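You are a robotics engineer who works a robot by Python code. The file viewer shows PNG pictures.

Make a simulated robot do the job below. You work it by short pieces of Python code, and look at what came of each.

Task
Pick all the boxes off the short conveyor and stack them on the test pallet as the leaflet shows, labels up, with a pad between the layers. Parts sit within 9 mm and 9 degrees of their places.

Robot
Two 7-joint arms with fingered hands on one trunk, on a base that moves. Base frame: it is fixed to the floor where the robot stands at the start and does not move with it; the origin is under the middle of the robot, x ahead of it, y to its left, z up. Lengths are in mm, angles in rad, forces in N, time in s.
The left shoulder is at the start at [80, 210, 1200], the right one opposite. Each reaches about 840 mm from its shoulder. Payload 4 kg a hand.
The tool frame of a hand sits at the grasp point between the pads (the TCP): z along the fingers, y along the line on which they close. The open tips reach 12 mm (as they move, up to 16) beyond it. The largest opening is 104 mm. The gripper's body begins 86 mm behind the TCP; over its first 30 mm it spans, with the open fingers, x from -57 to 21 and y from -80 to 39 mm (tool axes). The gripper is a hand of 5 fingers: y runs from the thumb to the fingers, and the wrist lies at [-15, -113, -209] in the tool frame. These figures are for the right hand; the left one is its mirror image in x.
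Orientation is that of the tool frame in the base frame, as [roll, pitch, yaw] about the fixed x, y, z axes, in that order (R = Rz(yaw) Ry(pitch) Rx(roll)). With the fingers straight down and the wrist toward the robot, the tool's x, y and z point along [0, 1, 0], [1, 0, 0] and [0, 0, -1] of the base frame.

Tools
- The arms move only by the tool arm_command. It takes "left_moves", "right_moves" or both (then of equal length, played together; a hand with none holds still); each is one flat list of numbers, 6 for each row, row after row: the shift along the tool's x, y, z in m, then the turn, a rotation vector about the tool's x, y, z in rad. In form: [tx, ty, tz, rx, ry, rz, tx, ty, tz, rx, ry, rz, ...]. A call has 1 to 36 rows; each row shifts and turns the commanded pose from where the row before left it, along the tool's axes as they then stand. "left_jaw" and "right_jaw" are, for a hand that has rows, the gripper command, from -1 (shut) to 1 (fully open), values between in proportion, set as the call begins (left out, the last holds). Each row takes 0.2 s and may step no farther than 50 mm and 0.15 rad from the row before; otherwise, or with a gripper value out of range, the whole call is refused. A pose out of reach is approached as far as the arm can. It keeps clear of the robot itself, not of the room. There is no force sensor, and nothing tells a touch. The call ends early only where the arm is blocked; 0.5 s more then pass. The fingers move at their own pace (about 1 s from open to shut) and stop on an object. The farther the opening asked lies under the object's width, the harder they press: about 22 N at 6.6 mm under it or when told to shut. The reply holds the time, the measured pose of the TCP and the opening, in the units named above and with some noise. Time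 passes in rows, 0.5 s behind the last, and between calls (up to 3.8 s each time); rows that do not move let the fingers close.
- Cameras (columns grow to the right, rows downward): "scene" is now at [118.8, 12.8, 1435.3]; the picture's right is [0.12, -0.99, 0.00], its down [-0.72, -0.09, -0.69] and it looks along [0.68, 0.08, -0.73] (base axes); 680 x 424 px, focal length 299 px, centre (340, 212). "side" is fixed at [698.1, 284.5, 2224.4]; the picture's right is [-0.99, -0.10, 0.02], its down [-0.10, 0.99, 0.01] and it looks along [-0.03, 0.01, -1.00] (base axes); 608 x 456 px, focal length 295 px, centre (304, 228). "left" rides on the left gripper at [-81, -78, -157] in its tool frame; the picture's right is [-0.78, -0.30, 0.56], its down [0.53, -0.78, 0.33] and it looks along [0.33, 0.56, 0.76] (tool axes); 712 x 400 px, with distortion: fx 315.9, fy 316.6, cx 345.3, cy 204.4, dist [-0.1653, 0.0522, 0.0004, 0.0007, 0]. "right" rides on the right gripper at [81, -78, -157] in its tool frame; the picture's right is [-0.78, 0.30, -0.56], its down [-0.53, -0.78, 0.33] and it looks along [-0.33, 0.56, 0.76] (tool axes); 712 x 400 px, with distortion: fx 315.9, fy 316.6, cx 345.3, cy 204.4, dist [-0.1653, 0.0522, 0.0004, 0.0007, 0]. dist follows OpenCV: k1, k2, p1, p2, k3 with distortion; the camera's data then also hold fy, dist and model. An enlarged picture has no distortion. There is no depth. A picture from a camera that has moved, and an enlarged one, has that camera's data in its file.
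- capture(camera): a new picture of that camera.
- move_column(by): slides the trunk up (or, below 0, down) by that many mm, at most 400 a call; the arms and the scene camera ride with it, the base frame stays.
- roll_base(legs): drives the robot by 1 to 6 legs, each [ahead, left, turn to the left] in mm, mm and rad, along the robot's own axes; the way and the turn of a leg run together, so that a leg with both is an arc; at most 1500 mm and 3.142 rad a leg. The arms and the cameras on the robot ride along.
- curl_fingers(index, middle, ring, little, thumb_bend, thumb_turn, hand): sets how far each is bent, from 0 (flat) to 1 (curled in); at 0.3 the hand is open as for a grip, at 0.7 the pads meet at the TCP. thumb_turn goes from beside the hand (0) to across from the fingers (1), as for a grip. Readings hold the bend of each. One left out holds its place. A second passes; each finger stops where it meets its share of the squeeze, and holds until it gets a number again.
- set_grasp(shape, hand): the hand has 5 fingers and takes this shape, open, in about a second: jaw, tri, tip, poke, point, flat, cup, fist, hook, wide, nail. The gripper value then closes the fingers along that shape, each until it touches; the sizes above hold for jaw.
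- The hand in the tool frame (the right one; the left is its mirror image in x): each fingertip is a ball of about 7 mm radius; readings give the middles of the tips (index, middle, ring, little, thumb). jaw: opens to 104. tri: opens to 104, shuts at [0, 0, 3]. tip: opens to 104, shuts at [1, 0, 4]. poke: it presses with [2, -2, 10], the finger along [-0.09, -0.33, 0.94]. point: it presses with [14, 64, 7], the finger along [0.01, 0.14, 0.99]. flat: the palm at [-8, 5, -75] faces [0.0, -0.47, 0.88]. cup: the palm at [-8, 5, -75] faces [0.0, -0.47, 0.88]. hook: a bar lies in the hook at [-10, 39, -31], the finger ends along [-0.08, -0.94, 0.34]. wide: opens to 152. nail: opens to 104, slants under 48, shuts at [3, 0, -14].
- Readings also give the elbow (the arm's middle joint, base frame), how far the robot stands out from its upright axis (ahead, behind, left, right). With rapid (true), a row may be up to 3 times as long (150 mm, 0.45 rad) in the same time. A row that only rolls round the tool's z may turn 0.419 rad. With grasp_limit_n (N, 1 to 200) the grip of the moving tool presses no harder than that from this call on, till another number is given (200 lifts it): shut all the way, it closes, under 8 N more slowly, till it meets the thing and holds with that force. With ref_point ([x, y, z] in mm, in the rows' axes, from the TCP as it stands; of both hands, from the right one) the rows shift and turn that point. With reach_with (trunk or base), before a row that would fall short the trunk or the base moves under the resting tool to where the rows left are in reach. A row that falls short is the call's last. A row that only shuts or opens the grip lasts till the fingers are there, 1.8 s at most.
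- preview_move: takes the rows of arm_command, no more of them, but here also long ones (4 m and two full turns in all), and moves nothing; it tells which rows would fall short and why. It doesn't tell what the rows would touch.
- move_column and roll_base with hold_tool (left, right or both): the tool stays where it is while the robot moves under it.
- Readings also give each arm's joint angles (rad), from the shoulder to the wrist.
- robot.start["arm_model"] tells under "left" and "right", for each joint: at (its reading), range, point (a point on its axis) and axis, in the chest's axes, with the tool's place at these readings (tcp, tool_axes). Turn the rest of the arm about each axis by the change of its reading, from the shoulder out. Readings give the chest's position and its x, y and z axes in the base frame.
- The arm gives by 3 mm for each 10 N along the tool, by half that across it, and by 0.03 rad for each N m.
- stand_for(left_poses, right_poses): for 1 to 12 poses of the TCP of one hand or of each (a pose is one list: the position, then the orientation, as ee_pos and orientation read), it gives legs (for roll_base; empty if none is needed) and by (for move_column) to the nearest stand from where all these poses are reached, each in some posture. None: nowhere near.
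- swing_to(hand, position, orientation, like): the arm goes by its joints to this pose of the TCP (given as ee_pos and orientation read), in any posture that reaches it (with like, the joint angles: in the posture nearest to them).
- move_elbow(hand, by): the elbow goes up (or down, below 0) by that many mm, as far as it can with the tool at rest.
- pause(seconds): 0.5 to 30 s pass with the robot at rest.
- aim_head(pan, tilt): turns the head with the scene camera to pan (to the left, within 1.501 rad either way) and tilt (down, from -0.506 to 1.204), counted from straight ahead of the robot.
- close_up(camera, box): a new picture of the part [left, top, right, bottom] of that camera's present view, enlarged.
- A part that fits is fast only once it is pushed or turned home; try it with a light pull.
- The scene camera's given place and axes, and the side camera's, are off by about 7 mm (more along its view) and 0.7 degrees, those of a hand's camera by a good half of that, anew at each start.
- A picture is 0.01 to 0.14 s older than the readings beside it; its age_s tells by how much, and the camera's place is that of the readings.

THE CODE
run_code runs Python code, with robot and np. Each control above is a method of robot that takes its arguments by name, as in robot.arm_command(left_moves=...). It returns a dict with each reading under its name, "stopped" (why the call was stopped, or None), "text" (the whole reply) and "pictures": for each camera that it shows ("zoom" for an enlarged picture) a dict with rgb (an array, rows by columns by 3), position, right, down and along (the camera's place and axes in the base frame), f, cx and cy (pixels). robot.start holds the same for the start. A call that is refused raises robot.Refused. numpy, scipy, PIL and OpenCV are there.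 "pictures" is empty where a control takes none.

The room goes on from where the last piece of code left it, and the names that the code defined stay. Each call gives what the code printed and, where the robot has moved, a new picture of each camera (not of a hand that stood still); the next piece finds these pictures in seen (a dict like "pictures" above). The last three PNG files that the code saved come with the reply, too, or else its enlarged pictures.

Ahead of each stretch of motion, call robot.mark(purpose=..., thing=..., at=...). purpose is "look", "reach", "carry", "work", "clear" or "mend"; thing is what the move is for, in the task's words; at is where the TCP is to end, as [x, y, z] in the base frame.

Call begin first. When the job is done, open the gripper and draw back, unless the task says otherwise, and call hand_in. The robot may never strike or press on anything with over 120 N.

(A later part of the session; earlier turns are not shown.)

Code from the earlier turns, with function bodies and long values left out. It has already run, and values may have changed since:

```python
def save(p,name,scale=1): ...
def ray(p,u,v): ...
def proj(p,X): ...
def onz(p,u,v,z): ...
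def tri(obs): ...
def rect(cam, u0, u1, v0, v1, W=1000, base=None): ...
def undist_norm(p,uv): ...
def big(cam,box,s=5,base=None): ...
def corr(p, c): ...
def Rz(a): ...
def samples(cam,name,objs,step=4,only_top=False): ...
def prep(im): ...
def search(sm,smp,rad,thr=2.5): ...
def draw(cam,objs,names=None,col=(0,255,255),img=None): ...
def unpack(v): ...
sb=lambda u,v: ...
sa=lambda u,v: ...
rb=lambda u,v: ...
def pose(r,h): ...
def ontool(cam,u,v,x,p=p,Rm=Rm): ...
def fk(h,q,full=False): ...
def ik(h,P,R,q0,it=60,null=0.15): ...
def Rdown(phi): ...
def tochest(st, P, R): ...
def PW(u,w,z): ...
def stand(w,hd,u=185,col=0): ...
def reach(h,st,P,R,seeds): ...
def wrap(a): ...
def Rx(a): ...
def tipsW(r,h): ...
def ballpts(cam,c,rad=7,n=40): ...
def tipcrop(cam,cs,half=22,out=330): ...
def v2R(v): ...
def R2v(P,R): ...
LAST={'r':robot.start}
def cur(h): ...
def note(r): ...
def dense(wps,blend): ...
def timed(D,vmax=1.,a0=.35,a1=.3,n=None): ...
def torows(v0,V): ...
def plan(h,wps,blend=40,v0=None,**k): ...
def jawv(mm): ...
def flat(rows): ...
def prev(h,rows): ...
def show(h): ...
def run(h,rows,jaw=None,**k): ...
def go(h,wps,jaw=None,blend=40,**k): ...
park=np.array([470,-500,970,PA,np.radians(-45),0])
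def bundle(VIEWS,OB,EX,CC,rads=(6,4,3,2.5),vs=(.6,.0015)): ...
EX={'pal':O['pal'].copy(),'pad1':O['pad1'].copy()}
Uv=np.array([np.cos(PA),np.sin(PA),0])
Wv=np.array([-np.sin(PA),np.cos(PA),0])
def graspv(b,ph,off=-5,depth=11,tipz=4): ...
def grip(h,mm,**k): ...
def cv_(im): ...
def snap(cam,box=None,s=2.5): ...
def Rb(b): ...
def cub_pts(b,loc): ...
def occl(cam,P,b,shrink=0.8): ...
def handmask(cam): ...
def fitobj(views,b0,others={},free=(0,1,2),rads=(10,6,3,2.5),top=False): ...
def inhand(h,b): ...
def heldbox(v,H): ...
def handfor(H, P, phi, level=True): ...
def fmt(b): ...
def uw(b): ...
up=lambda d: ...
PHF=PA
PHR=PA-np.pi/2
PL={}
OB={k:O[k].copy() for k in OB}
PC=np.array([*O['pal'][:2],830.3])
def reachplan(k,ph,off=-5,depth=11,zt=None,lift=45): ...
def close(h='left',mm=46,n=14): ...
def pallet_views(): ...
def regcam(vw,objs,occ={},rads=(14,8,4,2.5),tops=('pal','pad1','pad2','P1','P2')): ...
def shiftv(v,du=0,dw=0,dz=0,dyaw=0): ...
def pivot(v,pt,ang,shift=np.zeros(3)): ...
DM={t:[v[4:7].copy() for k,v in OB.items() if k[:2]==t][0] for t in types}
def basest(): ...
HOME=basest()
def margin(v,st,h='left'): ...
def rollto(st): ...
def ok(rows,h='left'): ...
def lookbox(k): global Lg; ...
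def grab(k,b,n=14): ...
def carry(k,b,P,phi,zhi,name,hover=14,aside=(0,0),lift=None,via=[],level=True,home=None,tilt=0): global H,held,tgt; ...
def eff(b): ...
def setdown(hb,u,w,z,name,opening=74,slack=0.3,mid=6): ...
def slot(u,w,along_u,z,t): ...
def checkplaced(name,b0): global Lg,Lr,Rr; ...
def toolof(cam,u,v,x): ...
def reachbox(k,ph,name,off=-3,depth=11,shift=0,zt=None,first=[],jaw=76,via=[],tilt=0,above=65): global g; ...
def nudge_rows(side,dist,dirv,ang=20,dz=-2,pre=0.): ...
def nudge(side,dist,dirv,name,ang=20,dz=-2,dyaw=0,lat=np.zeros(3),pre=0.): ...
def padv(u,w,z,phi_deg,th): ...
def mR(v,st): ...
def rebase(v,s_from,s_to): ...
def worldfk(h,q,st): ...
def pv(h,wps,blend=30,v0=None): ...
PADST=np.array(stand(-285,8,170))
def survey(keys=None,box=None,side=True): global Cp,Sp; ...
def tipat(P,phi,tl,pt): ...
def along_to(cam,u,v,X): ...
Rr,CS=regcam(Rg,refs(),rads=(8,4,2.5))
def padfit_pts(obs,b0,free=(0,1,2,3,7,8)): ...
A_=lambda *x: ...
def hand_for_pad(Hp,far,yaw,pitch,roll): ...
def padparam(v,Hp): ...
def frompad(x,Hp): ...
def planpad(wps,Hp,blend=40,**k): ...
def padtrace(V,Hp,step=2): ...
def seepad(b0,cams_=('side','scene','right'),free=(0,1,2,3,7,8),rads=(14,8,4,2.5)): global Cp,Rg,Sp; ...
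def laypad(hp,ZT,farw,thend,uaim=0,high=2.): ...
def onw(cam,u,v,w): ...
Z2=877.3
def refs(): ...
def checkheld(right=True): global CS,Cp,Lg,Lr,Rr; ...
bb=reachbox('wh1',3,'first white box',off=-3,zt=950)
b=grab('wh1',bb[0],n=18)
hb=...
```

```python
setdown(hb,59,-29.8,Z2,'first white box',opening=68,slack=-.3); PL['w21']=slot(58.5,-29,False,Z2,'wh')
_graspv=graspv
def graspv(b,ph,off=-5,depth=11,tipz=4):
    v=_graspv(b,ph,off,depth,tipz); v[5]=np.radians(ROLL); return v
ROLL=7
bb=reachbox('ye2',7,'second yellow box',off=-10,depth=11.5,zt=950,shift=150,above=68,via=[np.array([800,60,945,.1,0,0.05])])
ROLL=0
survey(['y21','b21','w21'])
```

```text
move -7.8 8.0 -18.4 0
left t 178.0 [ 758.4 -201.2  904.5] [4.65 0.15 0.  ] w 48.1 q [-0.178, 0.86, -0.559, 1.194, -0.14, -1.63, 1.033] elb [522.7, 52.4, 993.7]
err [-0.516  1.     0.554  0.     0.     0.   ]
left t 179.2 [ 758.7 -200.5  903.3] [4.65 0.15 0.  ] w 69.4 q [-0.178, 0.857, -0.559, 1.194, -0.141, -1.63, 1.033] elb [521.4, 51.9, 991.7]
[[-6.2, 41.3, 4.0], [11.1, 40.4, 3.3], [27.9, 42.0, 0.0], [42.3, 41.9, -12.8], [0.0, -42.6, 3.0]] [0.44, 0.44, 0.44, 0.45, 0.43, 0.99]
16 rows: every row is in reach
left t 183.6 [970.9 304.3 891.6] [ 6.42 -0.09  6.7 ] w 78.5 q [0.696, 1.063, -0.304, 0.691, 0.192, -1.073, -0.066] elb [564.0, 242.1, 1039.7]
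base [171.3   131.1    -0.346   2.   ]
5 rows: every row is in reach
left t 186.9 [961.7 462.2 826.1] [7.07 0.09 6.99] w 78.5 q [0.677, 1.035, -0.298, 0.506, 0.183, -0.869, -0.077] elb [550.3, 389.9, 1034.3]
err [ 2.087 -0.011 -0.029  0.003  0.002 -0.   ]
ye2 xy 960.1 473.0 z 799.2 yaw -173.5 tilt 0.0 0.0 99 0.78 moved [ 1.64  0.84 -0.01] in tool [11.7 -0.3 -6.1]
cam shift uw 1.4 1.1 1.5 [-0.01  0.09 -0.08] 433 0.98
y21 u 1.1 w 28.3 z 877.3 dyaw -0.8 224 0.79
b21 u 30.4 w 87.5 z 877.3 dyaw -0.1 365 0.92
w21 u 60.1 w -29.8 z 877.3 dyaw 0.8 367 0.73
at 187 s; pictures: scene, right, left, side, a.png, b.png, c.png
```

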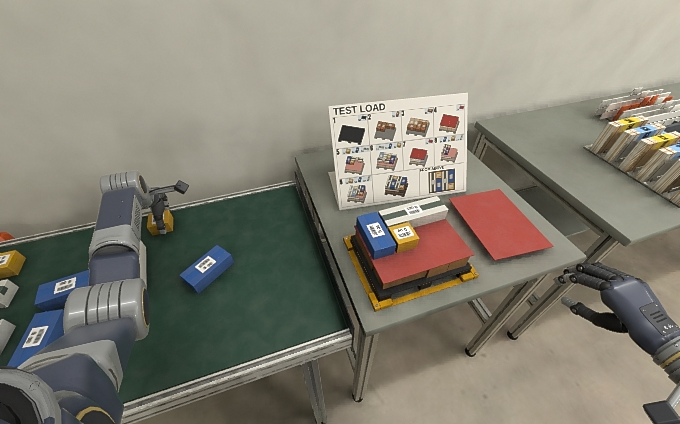

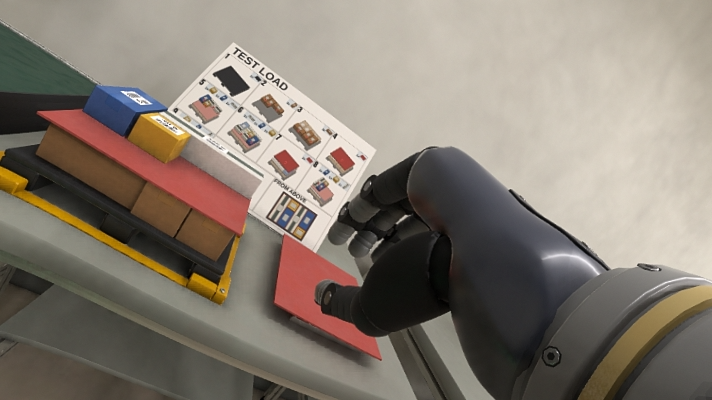

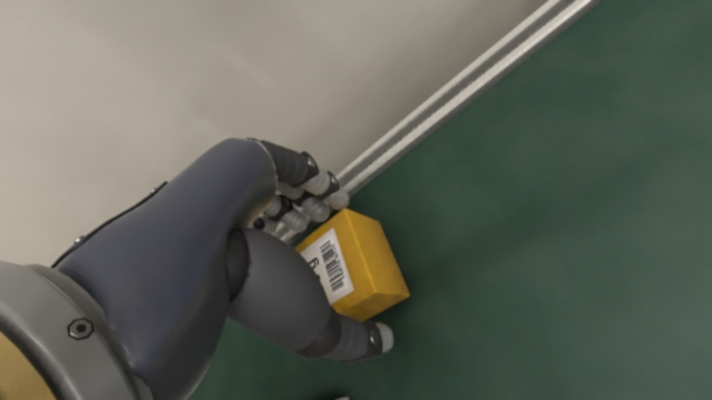

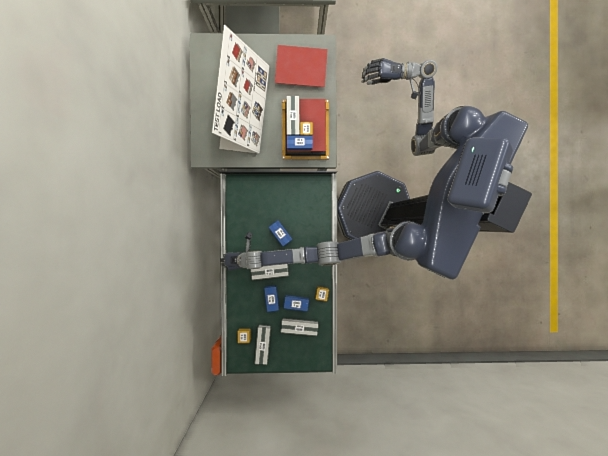

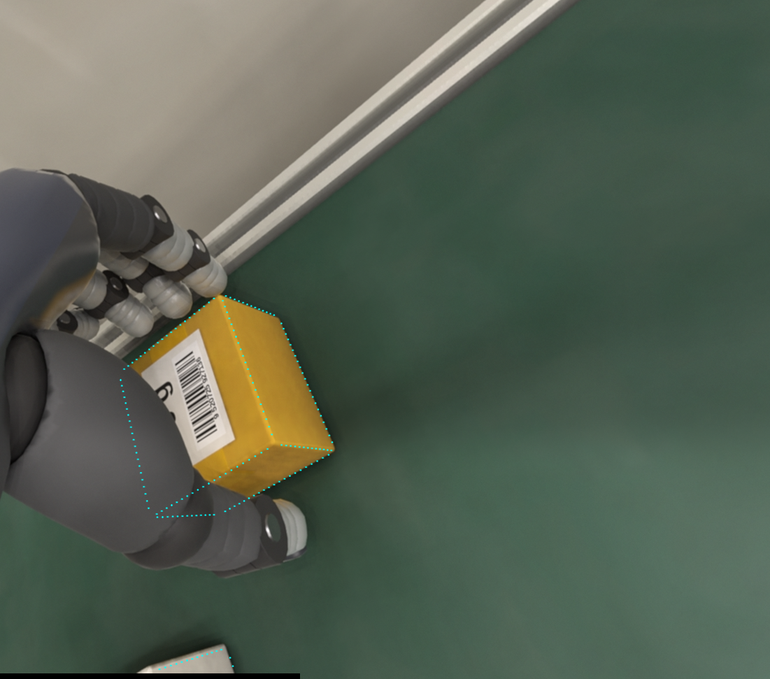

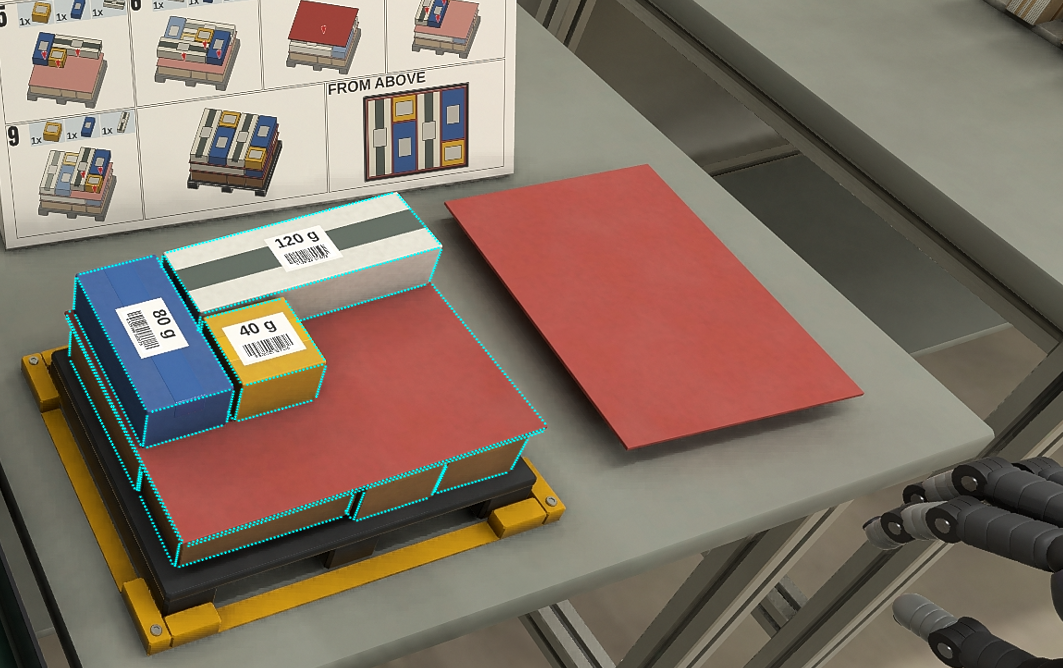

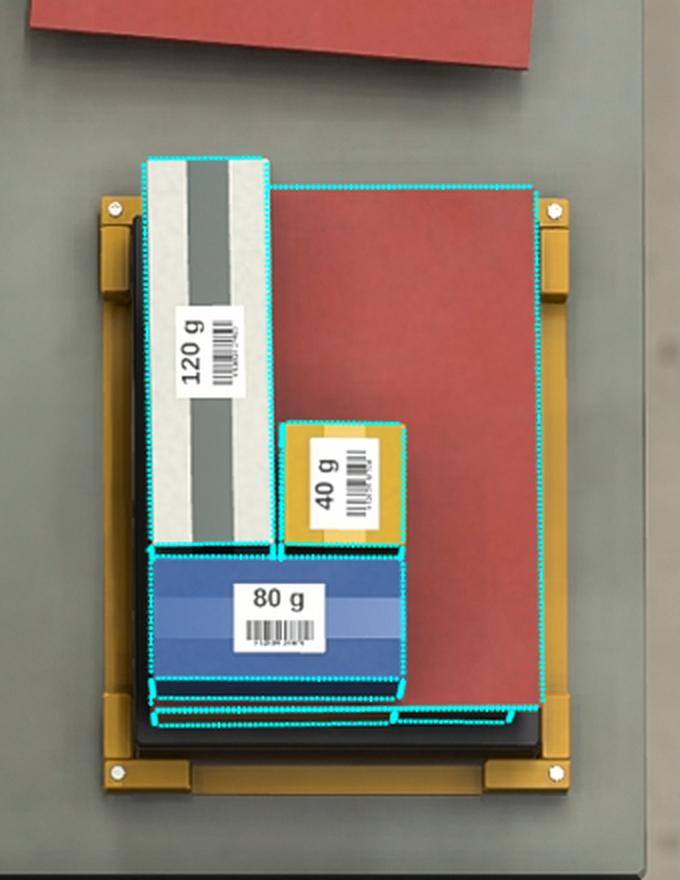

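```python
b=grab('ye2',bb[0],n=12)
if carry('ye2',b,PW(0,-50.5,Z2+1.5),PHR,960,'second yellow box',hover=17,aside=(-6,-5),lift=910): hb=checkheld()
t_=tipsW(LAST['r'],'left')+CS[:3]; print('tips u',(t_-PC)@Uv,'w',(t_-PC)@Wv,'z rel top',t_[:,2]-hb[3]-hb[6])
```

```text
left t 188.4 [961.7 462.3 826. ] [7.07 0.09 6.99] w 46.8 q [0.679, 1.035, -0.298, 0.506, 0.183, -0.869, -0.077] elb [549.3, 384.4, 1033.7]
[[-6.1, 29.4, 3.5], [11.1, 30.4, 4.4], [27.7, 29.9, 0.4], [42.6, 26.3, -12.5], [-0.5, -34.2, 2.9]]
ye2 xy 959.5 472.8 z 799.2 yaw -171.3 tilt 0.0 0.0 89 0.73 moved [-0.6  -0.18  0.04] in tool [11.5 -0.9 -6.3]
18 rows: every row is in reach
left t 193.1 [668.  -82.2 959.8] [-86.05  -0.03   6.99] w 47.8 q [0.044, 0.866, -0.6, 1.438, 0.724, -1.503, -0.464] elb [527.5, 248.8, 994.6]
base [184.7   -21.     -0.346   2.5  ]
4 rows: every row is in reach
left t 196.1 [ 684.6 -231.9  924.1] [-86.05  -0.03   6.99] w 47.8 q [0.056, 0.796, -0.614, 1.407, 0.698, -1.426, -0.518] elb [529.5, 103.1, 980.3]
err [-0.342 -0.138  1.547 -0.004 -0.002 -0.   ] [[-6.1, 29.4, 3.5], [10.4, 29.6, 4.5], [26.7, 29.7, 0.2], [42.6, 26.3, -12.5], [-0.4, -34.0, 2.6]]
pred  u -6.4 w -55.7 z 897.3 dyaw -0.2 tilt 0.0 0.1
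cam shift uw -0.1 3.6 -0.2 [-0.24 -0.07 -0.1 ] 466 0.77
hand  u -5.7 w -54.2 z 897.3 dyaw -0.2 tilt 0.8 1.5 97 0.84
cam shift uw -3.1 1.3 -0.4 [-0.18 -0.18 -0.1 ] 899 0.67
joint u -5.8 w -53.8 z 897.5 dyaw -0.4 tilt 0.2 0.4 226 0.71
tips u [-23.711  -7.227   8.418  22.755 -16.152] w [-81.811 -82.534 -83.128 -80.173 -18.618] z rel top [-12.169 -11.153  -4.901   9.637 -10.619]
at 196 s; pictures: scene, right, left, side, b.png, a.png
```

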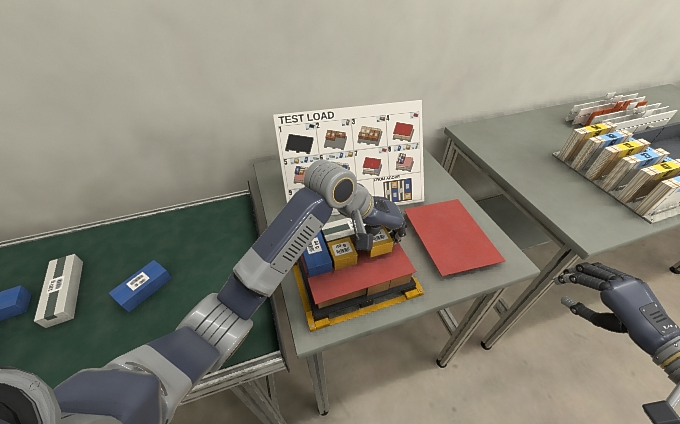

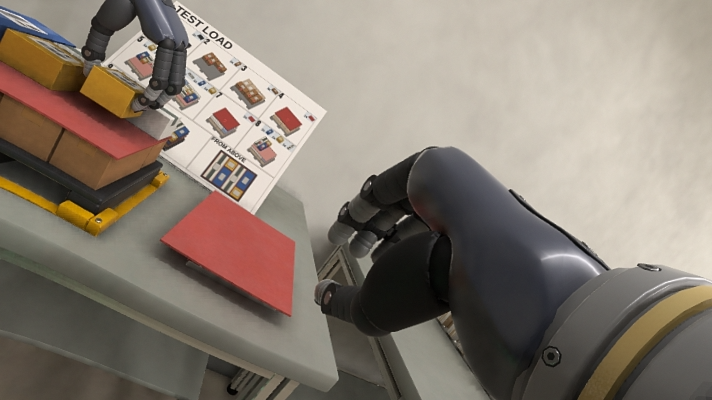

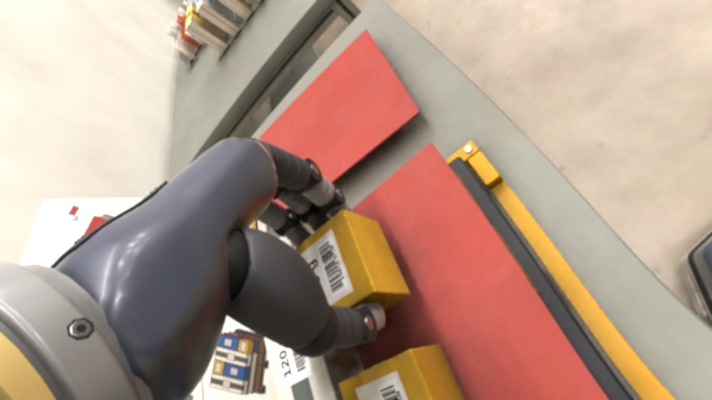

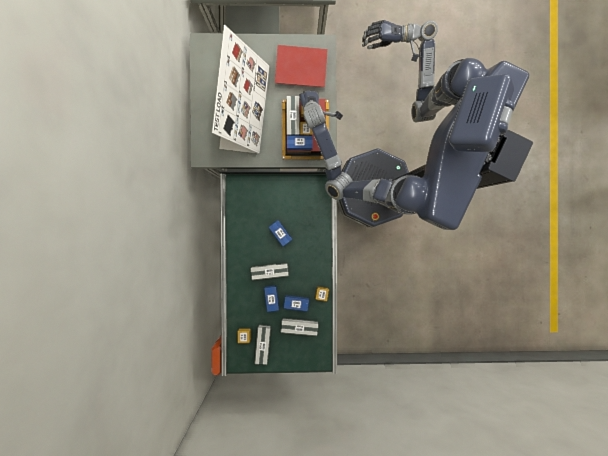

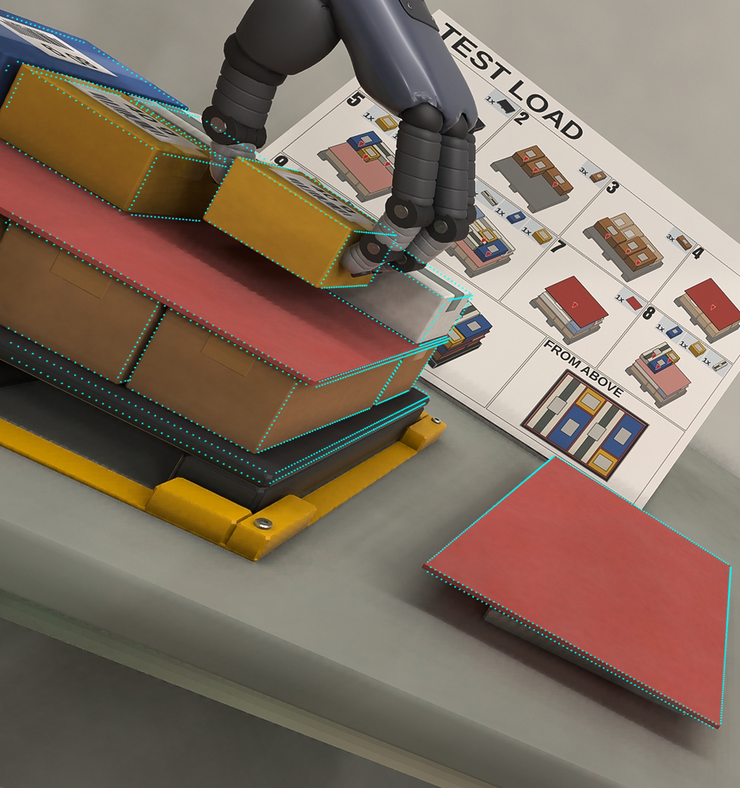

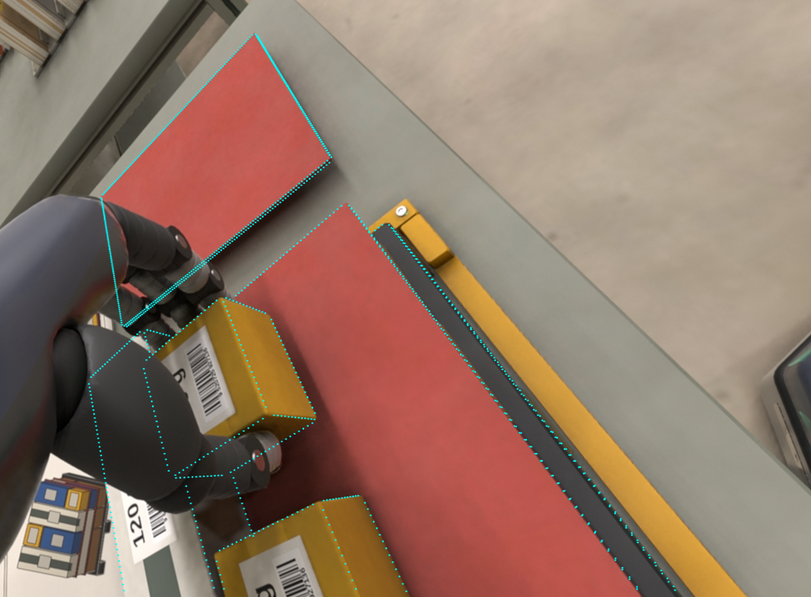

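```python
setdown(hb,-0.8,-50.8,Z2,'second yellow box',opening=57,slack=-.3)
nudge('fingers',24.5,Wv,'second yellow box',dz=-.5,dyaw=.5)
pb=checkplaced('y22',slot(0,-29,False,Z2,'ye'))
```

```text
move 4.9 2.9 -20.5 0
left t 197.1 [ 690.3 -227.8  904.7] [-86.01  -0.15   7.1 ] w 48.1 q [0.072, 0.761, -0.62, 1.384, 0.691, -1.382, -0.559] elb [523.3, 106.2, 975.4]
err [ 1.149  0.749  1.13   0.001 -0.002  0.002]
left t 198.5 [ 689.4 -228.3  902.2] [-86.05  -0.03   6.99] w 56.4 q [0.072, 0.757, -0.62, 1.382, 0.691, -1.381, -0.56] elb [523.3, 106.2, 975.4]
[[-5.9, 35.3, 4.4], [11.4, 35.4, 4.5], [27.1, 35.7, 0.2], [41.9, 35.4, -11.5], [0.6, -38.6, 2.7]] [0.48, 0.48, 0.48, 0.49, 0.48, 1.0]
8 rows: every row is in reach
left t 200.4 [ 684.8 -207.4  913.1] [-82.93  19.77   7.31] w 56.5 q [-0.04, 0.949, -0.684, 1.234, 0.604, -1.66, -0.41] elb [552.8, 70.6, 1015.6]
[-0.905 -0.214 -0.46   0.001 -0.001 -0.002]
cam shift uw -0.6 1.4 -1.0 [-0.21 -0.15 -0.17] 487 0.74
hand  u 0.0 w -31.0 z 877.3 dyaw -2.7 84 0.87
cam shift uw -3.0 1.1 -0.3 [-0.17 -0.17 -0.08] 933 0.68
right u 3.3 w -27.3 z 877.3 dyaw -0.9 131 0.66
at 200 s; pictures: scene, left, side, a.png, b.png
```

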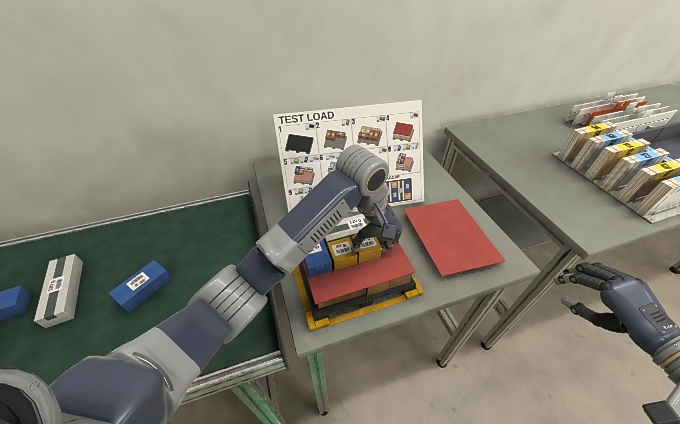

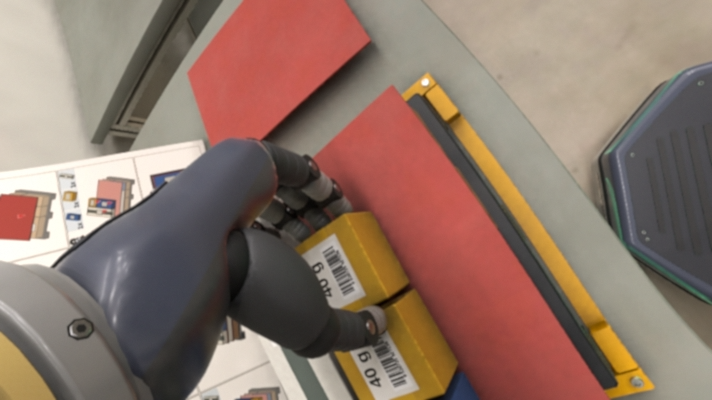

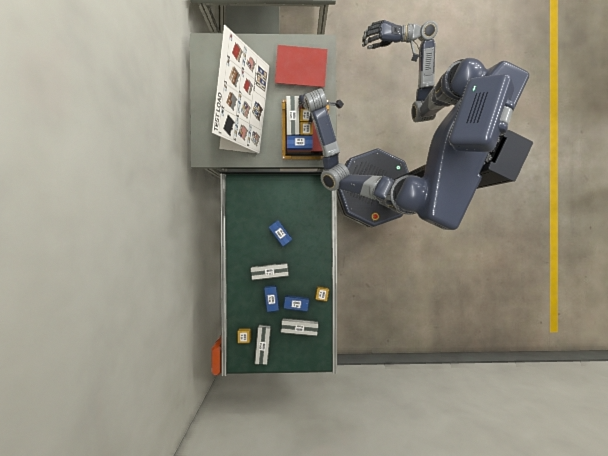

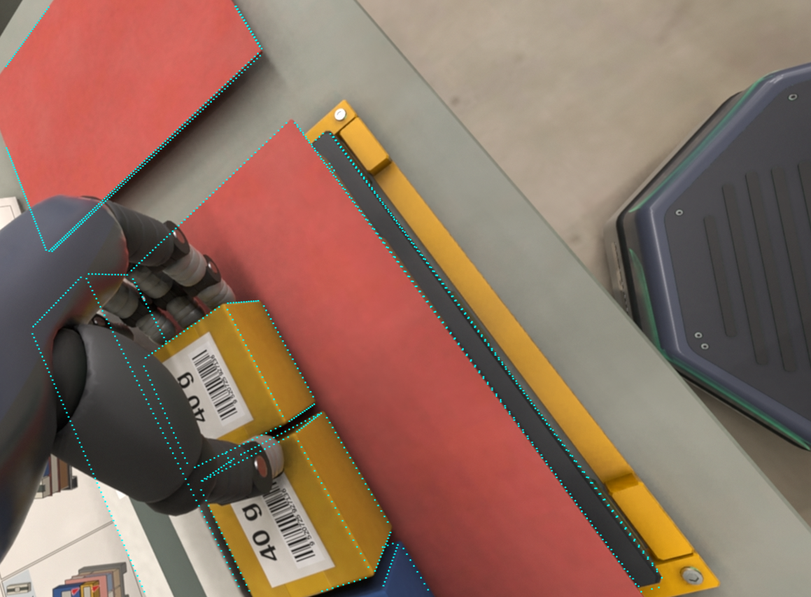

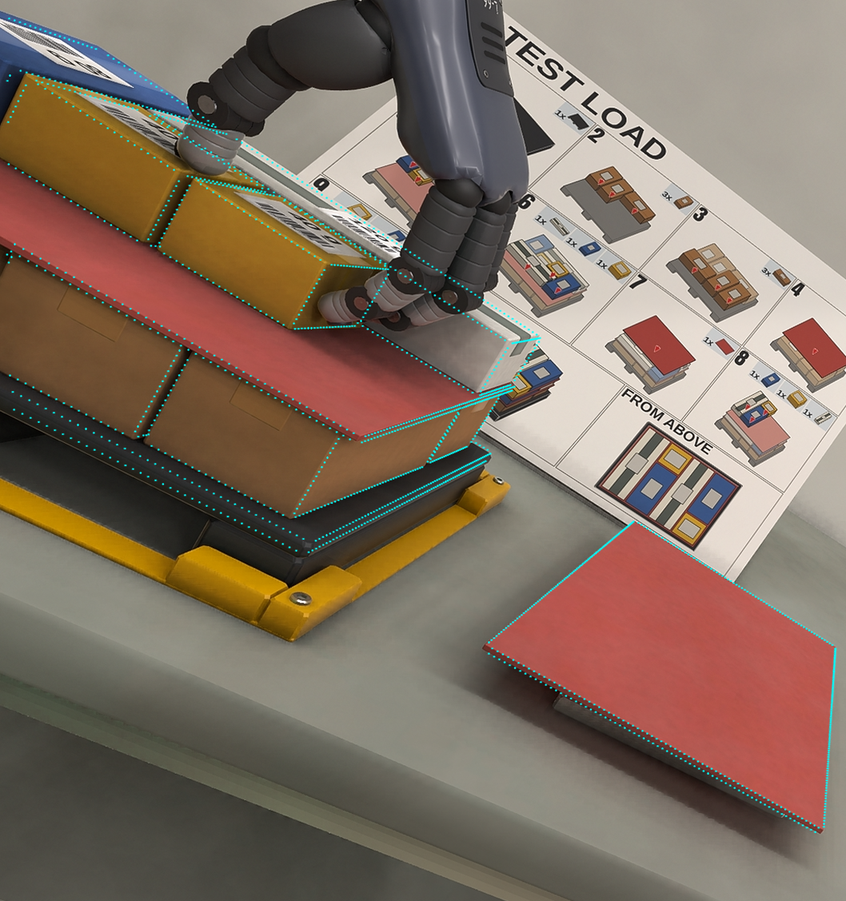

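```python
PL['y22']=slot(0,-30.5,False,Z2,'ye')
bb=reachbox('bl2',42,'second blue box',off=-12,zt=958,via=[np.array([720,100,945,-.2,0,0.])])
survey(['y21','y22','w21'])
```

```text
23 rows: every row is in reach
left t 206.1 [775.2 321.7 829.3] [42.01  0.03  0.17] w 76.5 q [0.845, 0.375, -0.26, 1.562, -0.208, -1.353, 0.489] elb [410.8, 199.4, 915.4]
err [-0.168  1.312  2.682  0.001  0.001  0.003]
bl2 xy 767.9 329.1 z 799.2 yaw 132.0 tilt 0.0 0.0 134 0.9 moved [ 0.6  -0.18  0.  ] in tool [10.4 -0.4 -4.3]
cam shift uw 0.3 0.6 -1.4 [-0.1  -0.03 -0.04] 434 0.98
y21 u 0.6 w 27.9 z 877.3 dyaw -0.5 249 0.88
y22 u 0.2 w -30.5 z 877.3 dyaw -2.4 203 0.94
w21 u 60.2 w -29.8 z 877.3 dyaw 1.1 366 0.94
at 206 s; pictures: scene, left, side, a.png, b.png, c.png
```

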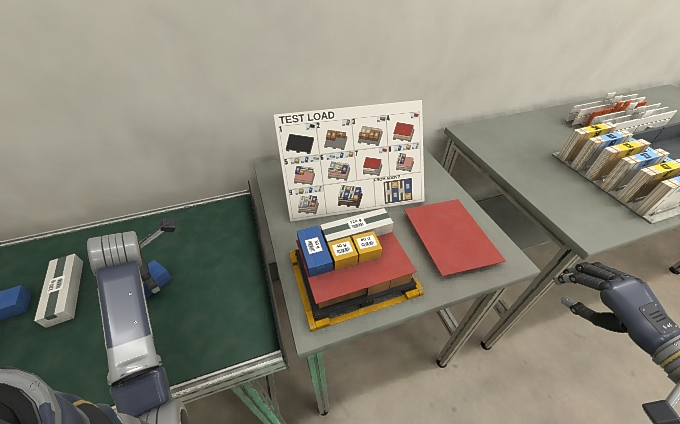

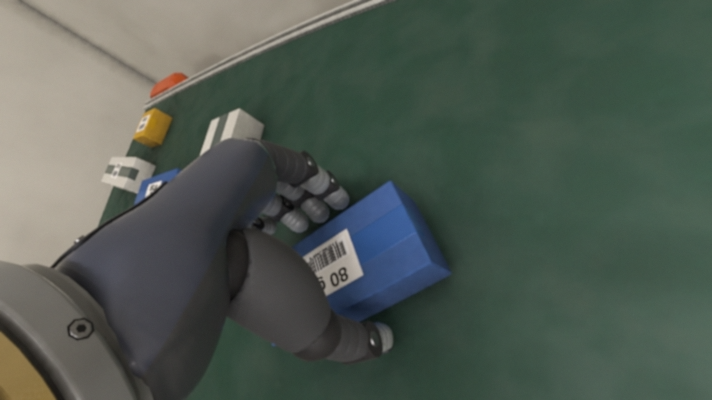

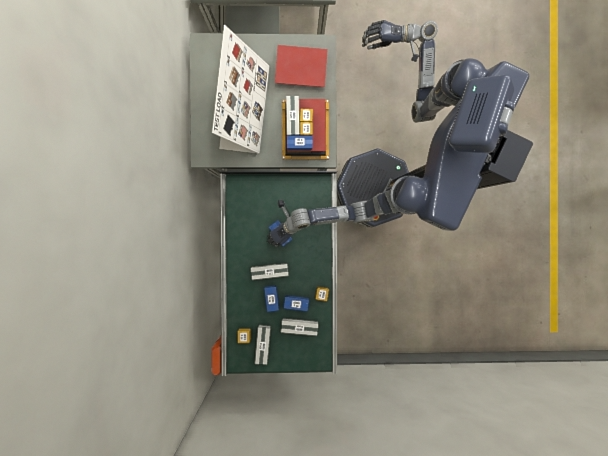

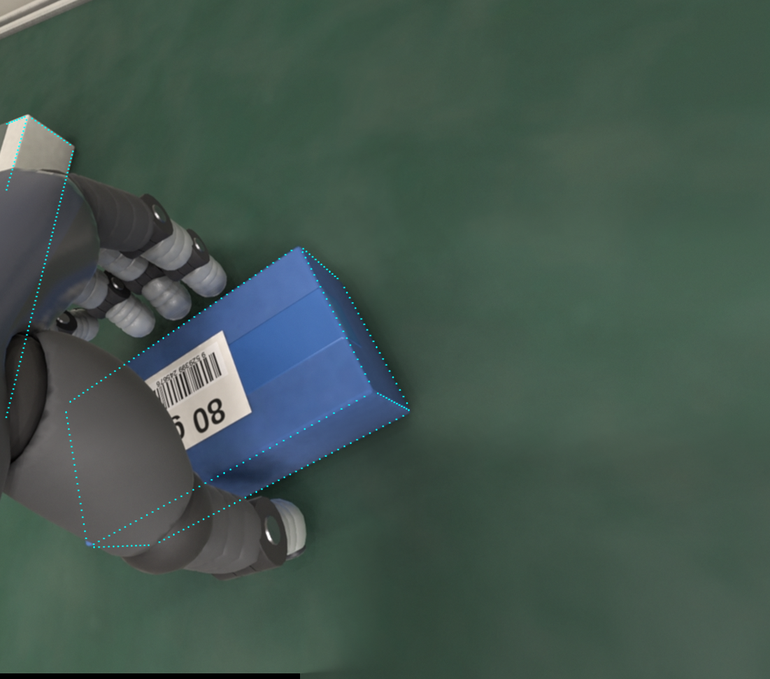

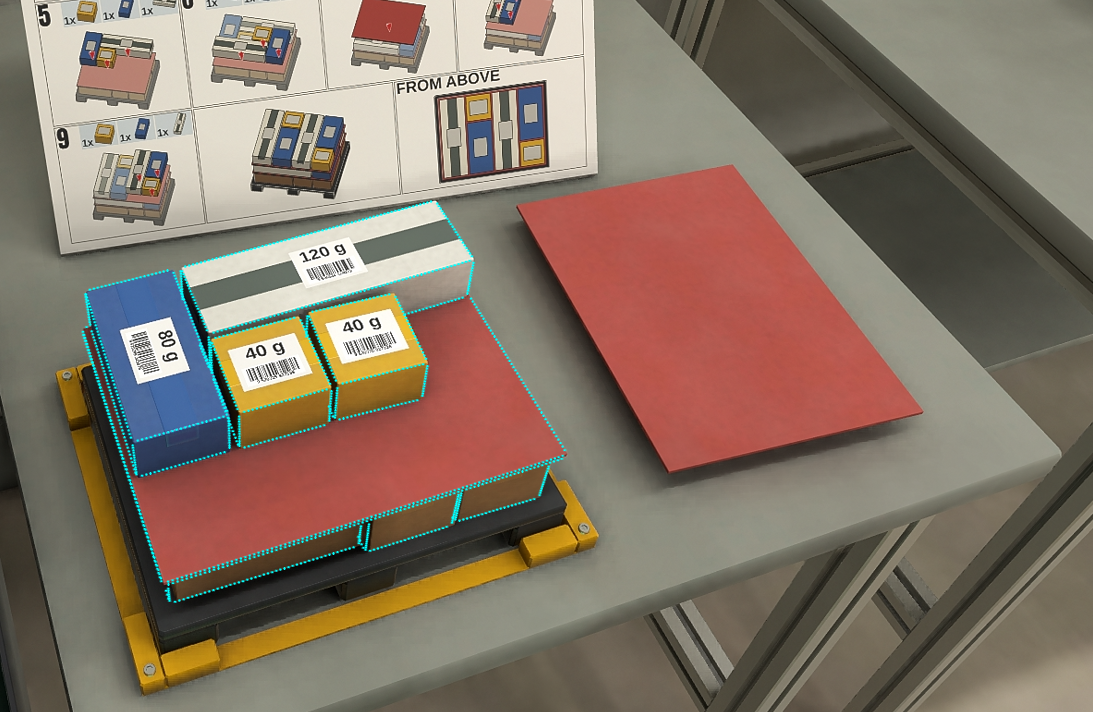

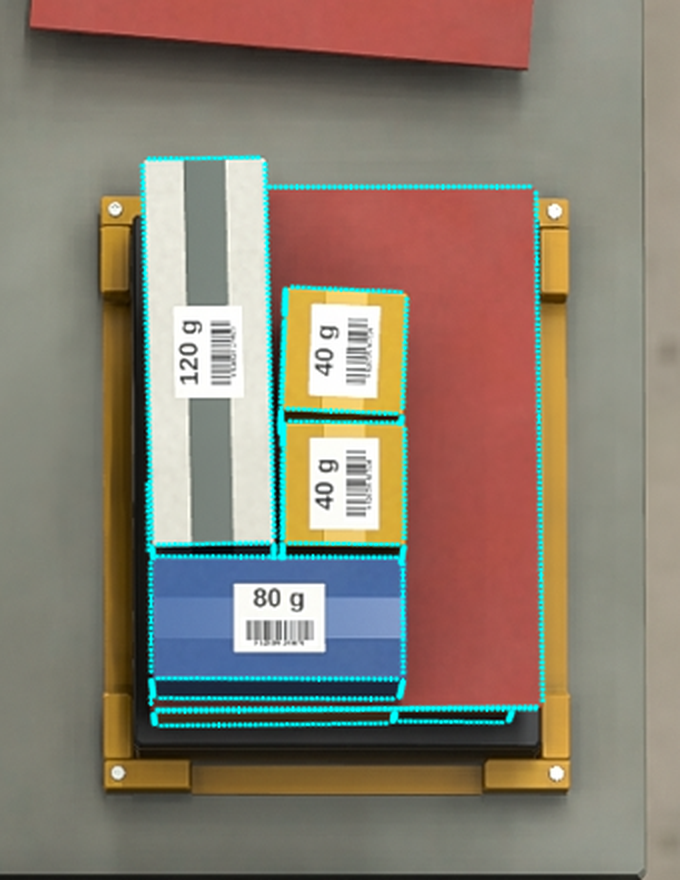

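```python
note(robot.arm_command(left_moves=[-0.0025,0,0.0028,0,0,0]))
b=grab('bl2',bb[0],n=16)
if carry('bl2',b,PW(-29,-87.5,Z2+1.5),PHR,960,'second blue box',hover=17,aside=(-6,-8),lift=915,via=[np.array([700,80,960,-.3,0,0.])]): hb=checkheld()
t_=tipsW(LAST['r'],'left')+CS[:3]; print('tips u',(t_-PC)@Uv,'w',(t_-PC)@Wv,'z rel top',t_[:,2]-hb[3]-hb[6])
```

```text
left t 207.9 [776.7 320.  825.3] [42.01 -0.09  0.06] w 48.1 q [0.84, 0.374, -0.262, 1.555, -0.211, -1.346, 0.499] elb [409.5, 197.9, 914.9]
[[-6.2, 32.5, 4.8], [11.0, 31.9, 4.4], [27.3, 32.0, -0.2], [42.3, 30.3, -12.2], [-0.6, -30.6, 3.3]]
bl2 xy 767.4 330.8 z 799.2 yaw 133.9 tilt 0.0 0.0 132 0.76 moved [-0.54  1.69  0.03] in tool [14.3  0.3 -8.3]
22 rows: every row is in reach
left t 213.3 [ 657.5 -273.4  923.3] [-86.05  -0.21   0.23] w 48.6 q [-0.045, 0.859, -0.616, 1.286, 0.77, -1.398, -0.422] elb [536.7, 80.6, 993.7]
err [ 1.035 -0.012  1.447  0.002 -0.002  0.003] [[-6.2, 32.5, 4.8], [11.0, 31.9, 4.4], [27.3, 32.0, -0.2], [42.6, 31.4, -12.5], [0.1, -32.3, 2.8]]
pred  u -33.9 w -95.6 z 897.3 dyaw 0.1 tilt -0.1 -0.2
cam shift uw 0.2 3.4 -1.3 [-0.25 -0.07 -0.07] 383 0.72
hand  u -35.1 w -92.4 z 898.1 dyaw 0.0 tilt 0.7 0.2 117 0.91
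cam shift uw -2.9 1.2 -1.3 [-0.12 -0.13 -0.07] 926 0.65
joint u -35.2 w -91.8 z 898.4 dyaw 0.6 tilt 2.3 0.4 236 0.75
tips u [-55.222 -38.013 -21.742  -6.479 -46.878] w [-123.691 -123.635 -124.235 -124.074  -59.117] z rel top [-15.489 -15.022 -10.357   2.002 -13.697]
at 213 s; pictures: scene, left, side, b.png, a.png
```

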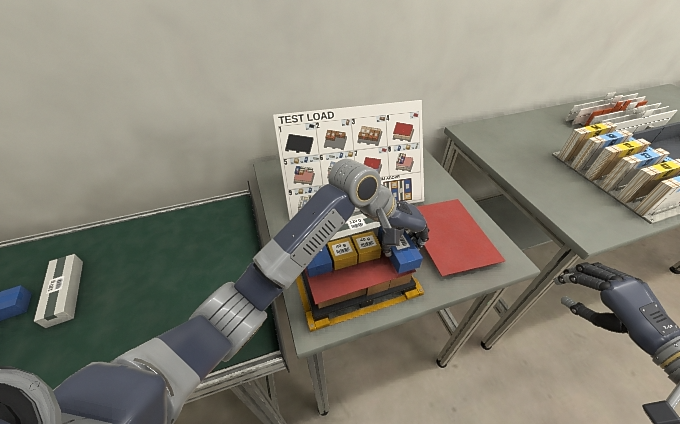

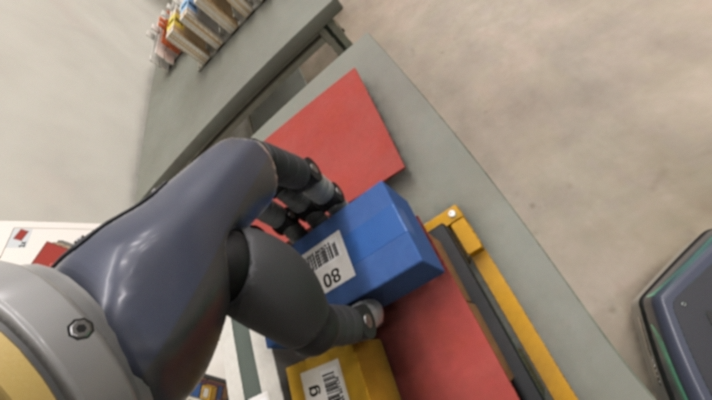

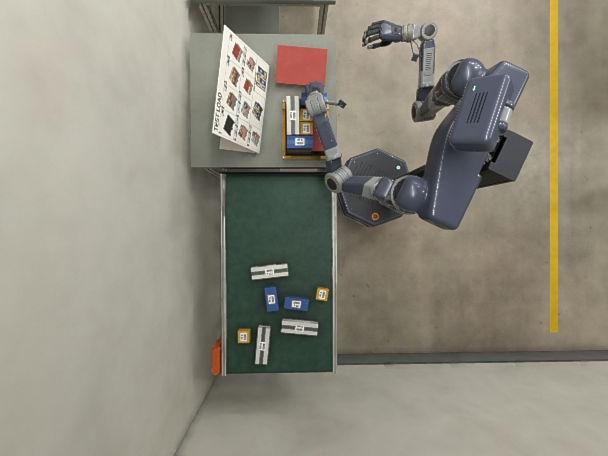

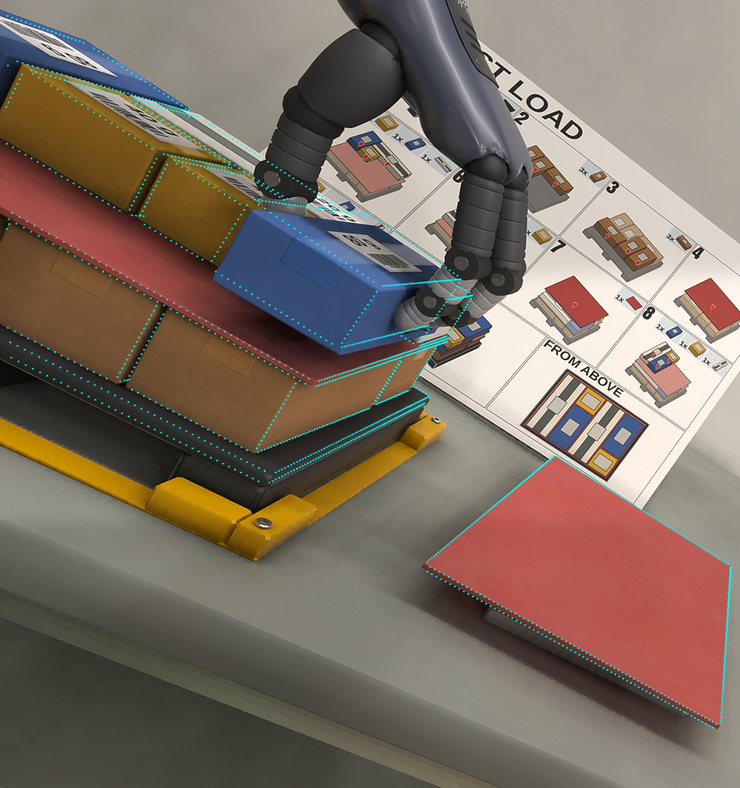

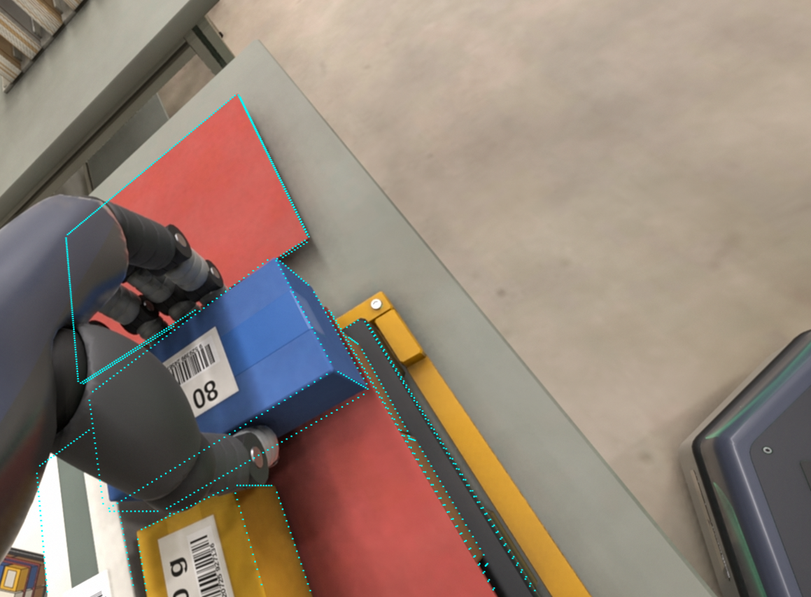

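```python
import inspect
print(cur('left'),cur('right'),basest())
print(hb)
print(PL.keys(),OB.keys())
```

```text
[ 657.5   -273.4    923.3     -1.502   -0.004    0.004] [ 468.4   -506.2    970.5      0.094   -0.786    0.003] [184.7   -20.9    -0.346   1.8  ]
[ 670.102 -269.062    0.112  898.42   111.459   53.661   34.371    0.041    0.006]
dict_keys(['A', 'B', 'C', 'E', 'F', 'D', 'P1', 'y21', 'b21', 'w21', 'y22']) dict_keys(['bl3', 'bl4', 'wh2', 'wh3', 'wh4', 'ye3', 'ye4'])
at 213 s; pictures: none, as the robot has not moved
```

```python
print('PHF',np.degrees(PHF),'PHR',np.degrees(PHR),'ROLL',ROLL,'HOME',HOME,'PADST',PADST,'park',park,'DM',DM,'Z2',Z2)
print({k:np.round(v,2).tolist() for k,v in OB.items()})
print({k:np.round(v,2).tolist() for k,v in EX.items()})
save(robot.capture(camera='scene')['pictures']['scene'],'a.png',1.5)
save(robot.capture(camera='left')['pictures']['left'],'b.png',1.5)
save(robot.capture(camera='right')['pictures']['right'],'c.png',1.5)
```

```text
PHF 5.769659714724068 PHR -84.23034028527593 ROLL 0 HOME [185.5   -17.7    -0.344   0.8  ] PADST [ 197.79  -266.466    0.14     0.   ] park [ 470.    -500.     970.       0.098   -0.785    0.   ] DM {'br': array([111.482,  53.768,  43.405]), 'bl': array([111.459,  53.661,  34.371]), 'wh': array([169.682,  54.057,  34.494]), 'ye': array([53.691, 53.661, 34.383])} Z2 877.3
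{'bl3': [779.54, 641.63, 1.78, 799.25, 111.46, 53.66, 34.37], 'bl4': [661.41, 653.54, 3.1, 799.25, 111.46, 53.66, 34.37], 'wh2': [800.8, 513.88, -2.94, 799.25, 169.68, 54.06, 34.49], 'wh3': [635.06, 765.48, -3.15, 799.25, 169.68, 54.06, 34.49], 'wh4': [800.89, 864.57, 1.58, 799.25, 169.68, 54.06, 34.49], 'ye3': [544.15, 597.95, 1.49, 799.25, 53.69, 53.66, 34.38], 'ye4': [892.8, 829.27, 1.66, 799.25, 53.69, 53.66, 34.38]}
{'pal': [695.93, -174.23, 1.67, 824.58, 247.28, 189.43, 6.0], 'pad2': [744.71, -465.8, 0.02, 819.7, 235.8, 177.9, 3.0]}
at 213 s; pictures: a.png, b.png, c.png
```

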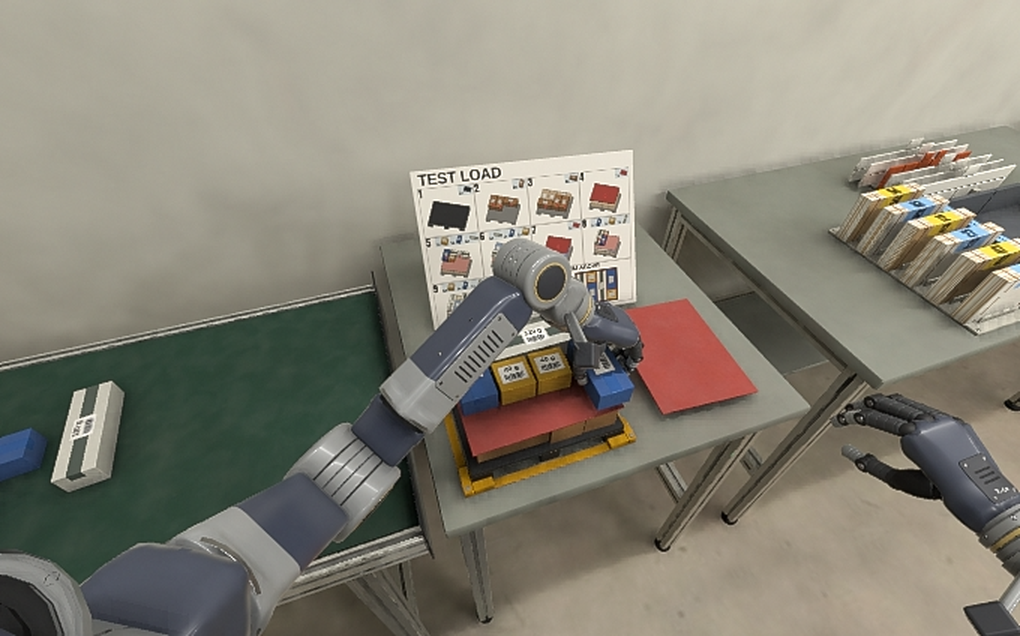

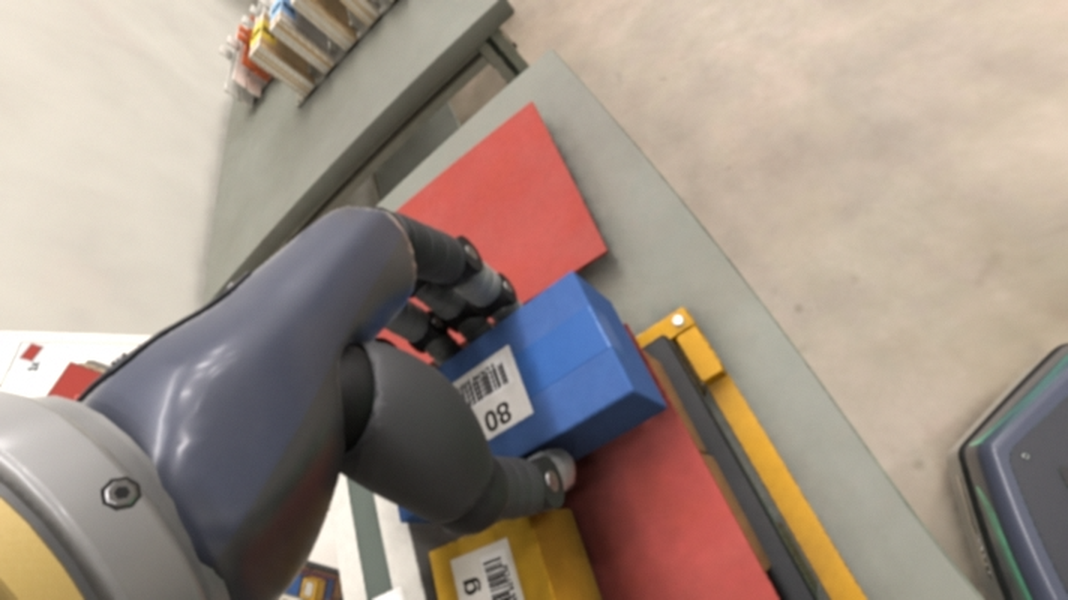

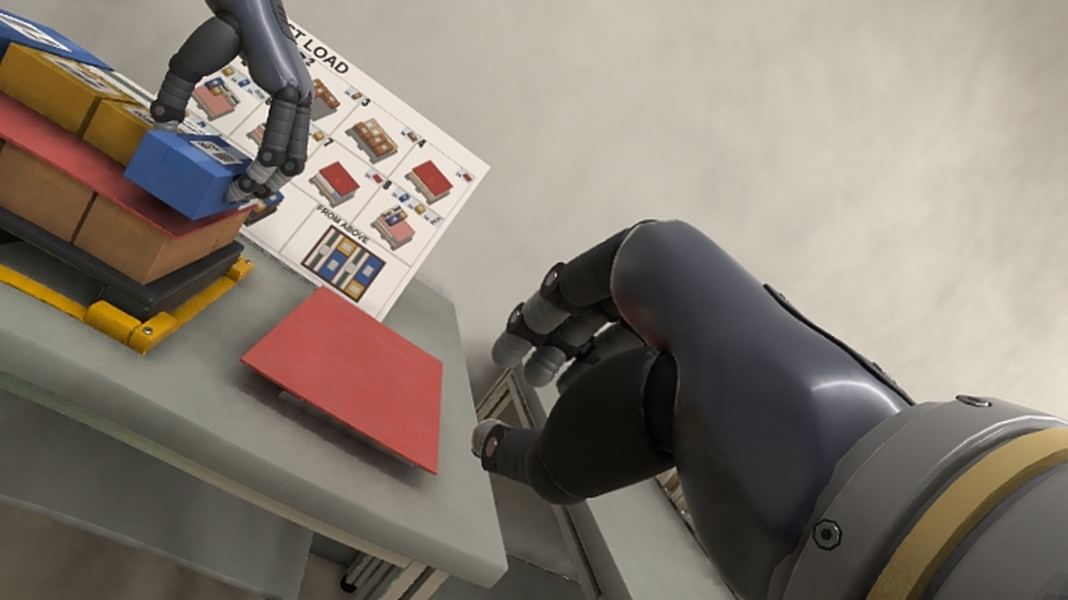

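```python
robot.mark(purpose='carry',thing='second blue box',at=list(map(float,PW(-42.5,-90,902))))
setdown(hb,-29.5,-88.3,Z2,'second blue box',opening=68,slack=-.3)
a=checkplaced('b22',slot(-29,-87.5,True,Z2,'bl')); print(uw(a))
```

```text
move 5.6 4.4 -21.4 0
left t 214.2 [ 661.4 -268.2  904.3] [-85.99  -0.55   0.4 ] w 48.6 q [-0.031, 0.826, -0.618, 1.269, 0.764, -1.36, -0.463] elb [531.2, 83.5, 986.3]
err [-1.203  0.249  2.4    0.001 -0.006  0.003]
left t 215.6 [ 661.5 -269.8  901.1] [-85.99  -0.26   0.17] w 68.3 q [-0.031, 0.819, -0.62, 1.265, 0.763, -1.356, -0.464] elb [530.5, 83.3, 985.7]
[[-5.9, 40.8, 4.3], [11.0, 41.3, 4.0], [26.3, 41.0, 0.2], [41.7, 42.2, -13.0], [-0.2, -41.4, 2.9]] [0.44, 0.44, 0.44, 0.44, 0.44, 0.99]
cam shift uw 0.5 1.7 -1.7 [-0.32  0.   -0.08] 392 0.76
hand  u -29.6 w -91.3 z 877.3 dyaw -0.4 144 0.81
cam shift uw -2.7 1.2 -1.5 [ 0.04 -0.15 -0.16] 892 0.62
right u -26.5 w -89.2 z 877.3 dyaw -0.4 177 0.54
u -28.0 w -90.2 z 877.3 dyaw -0.4
at 216 s; pictures: scene, left, side, a.png, b.png
```

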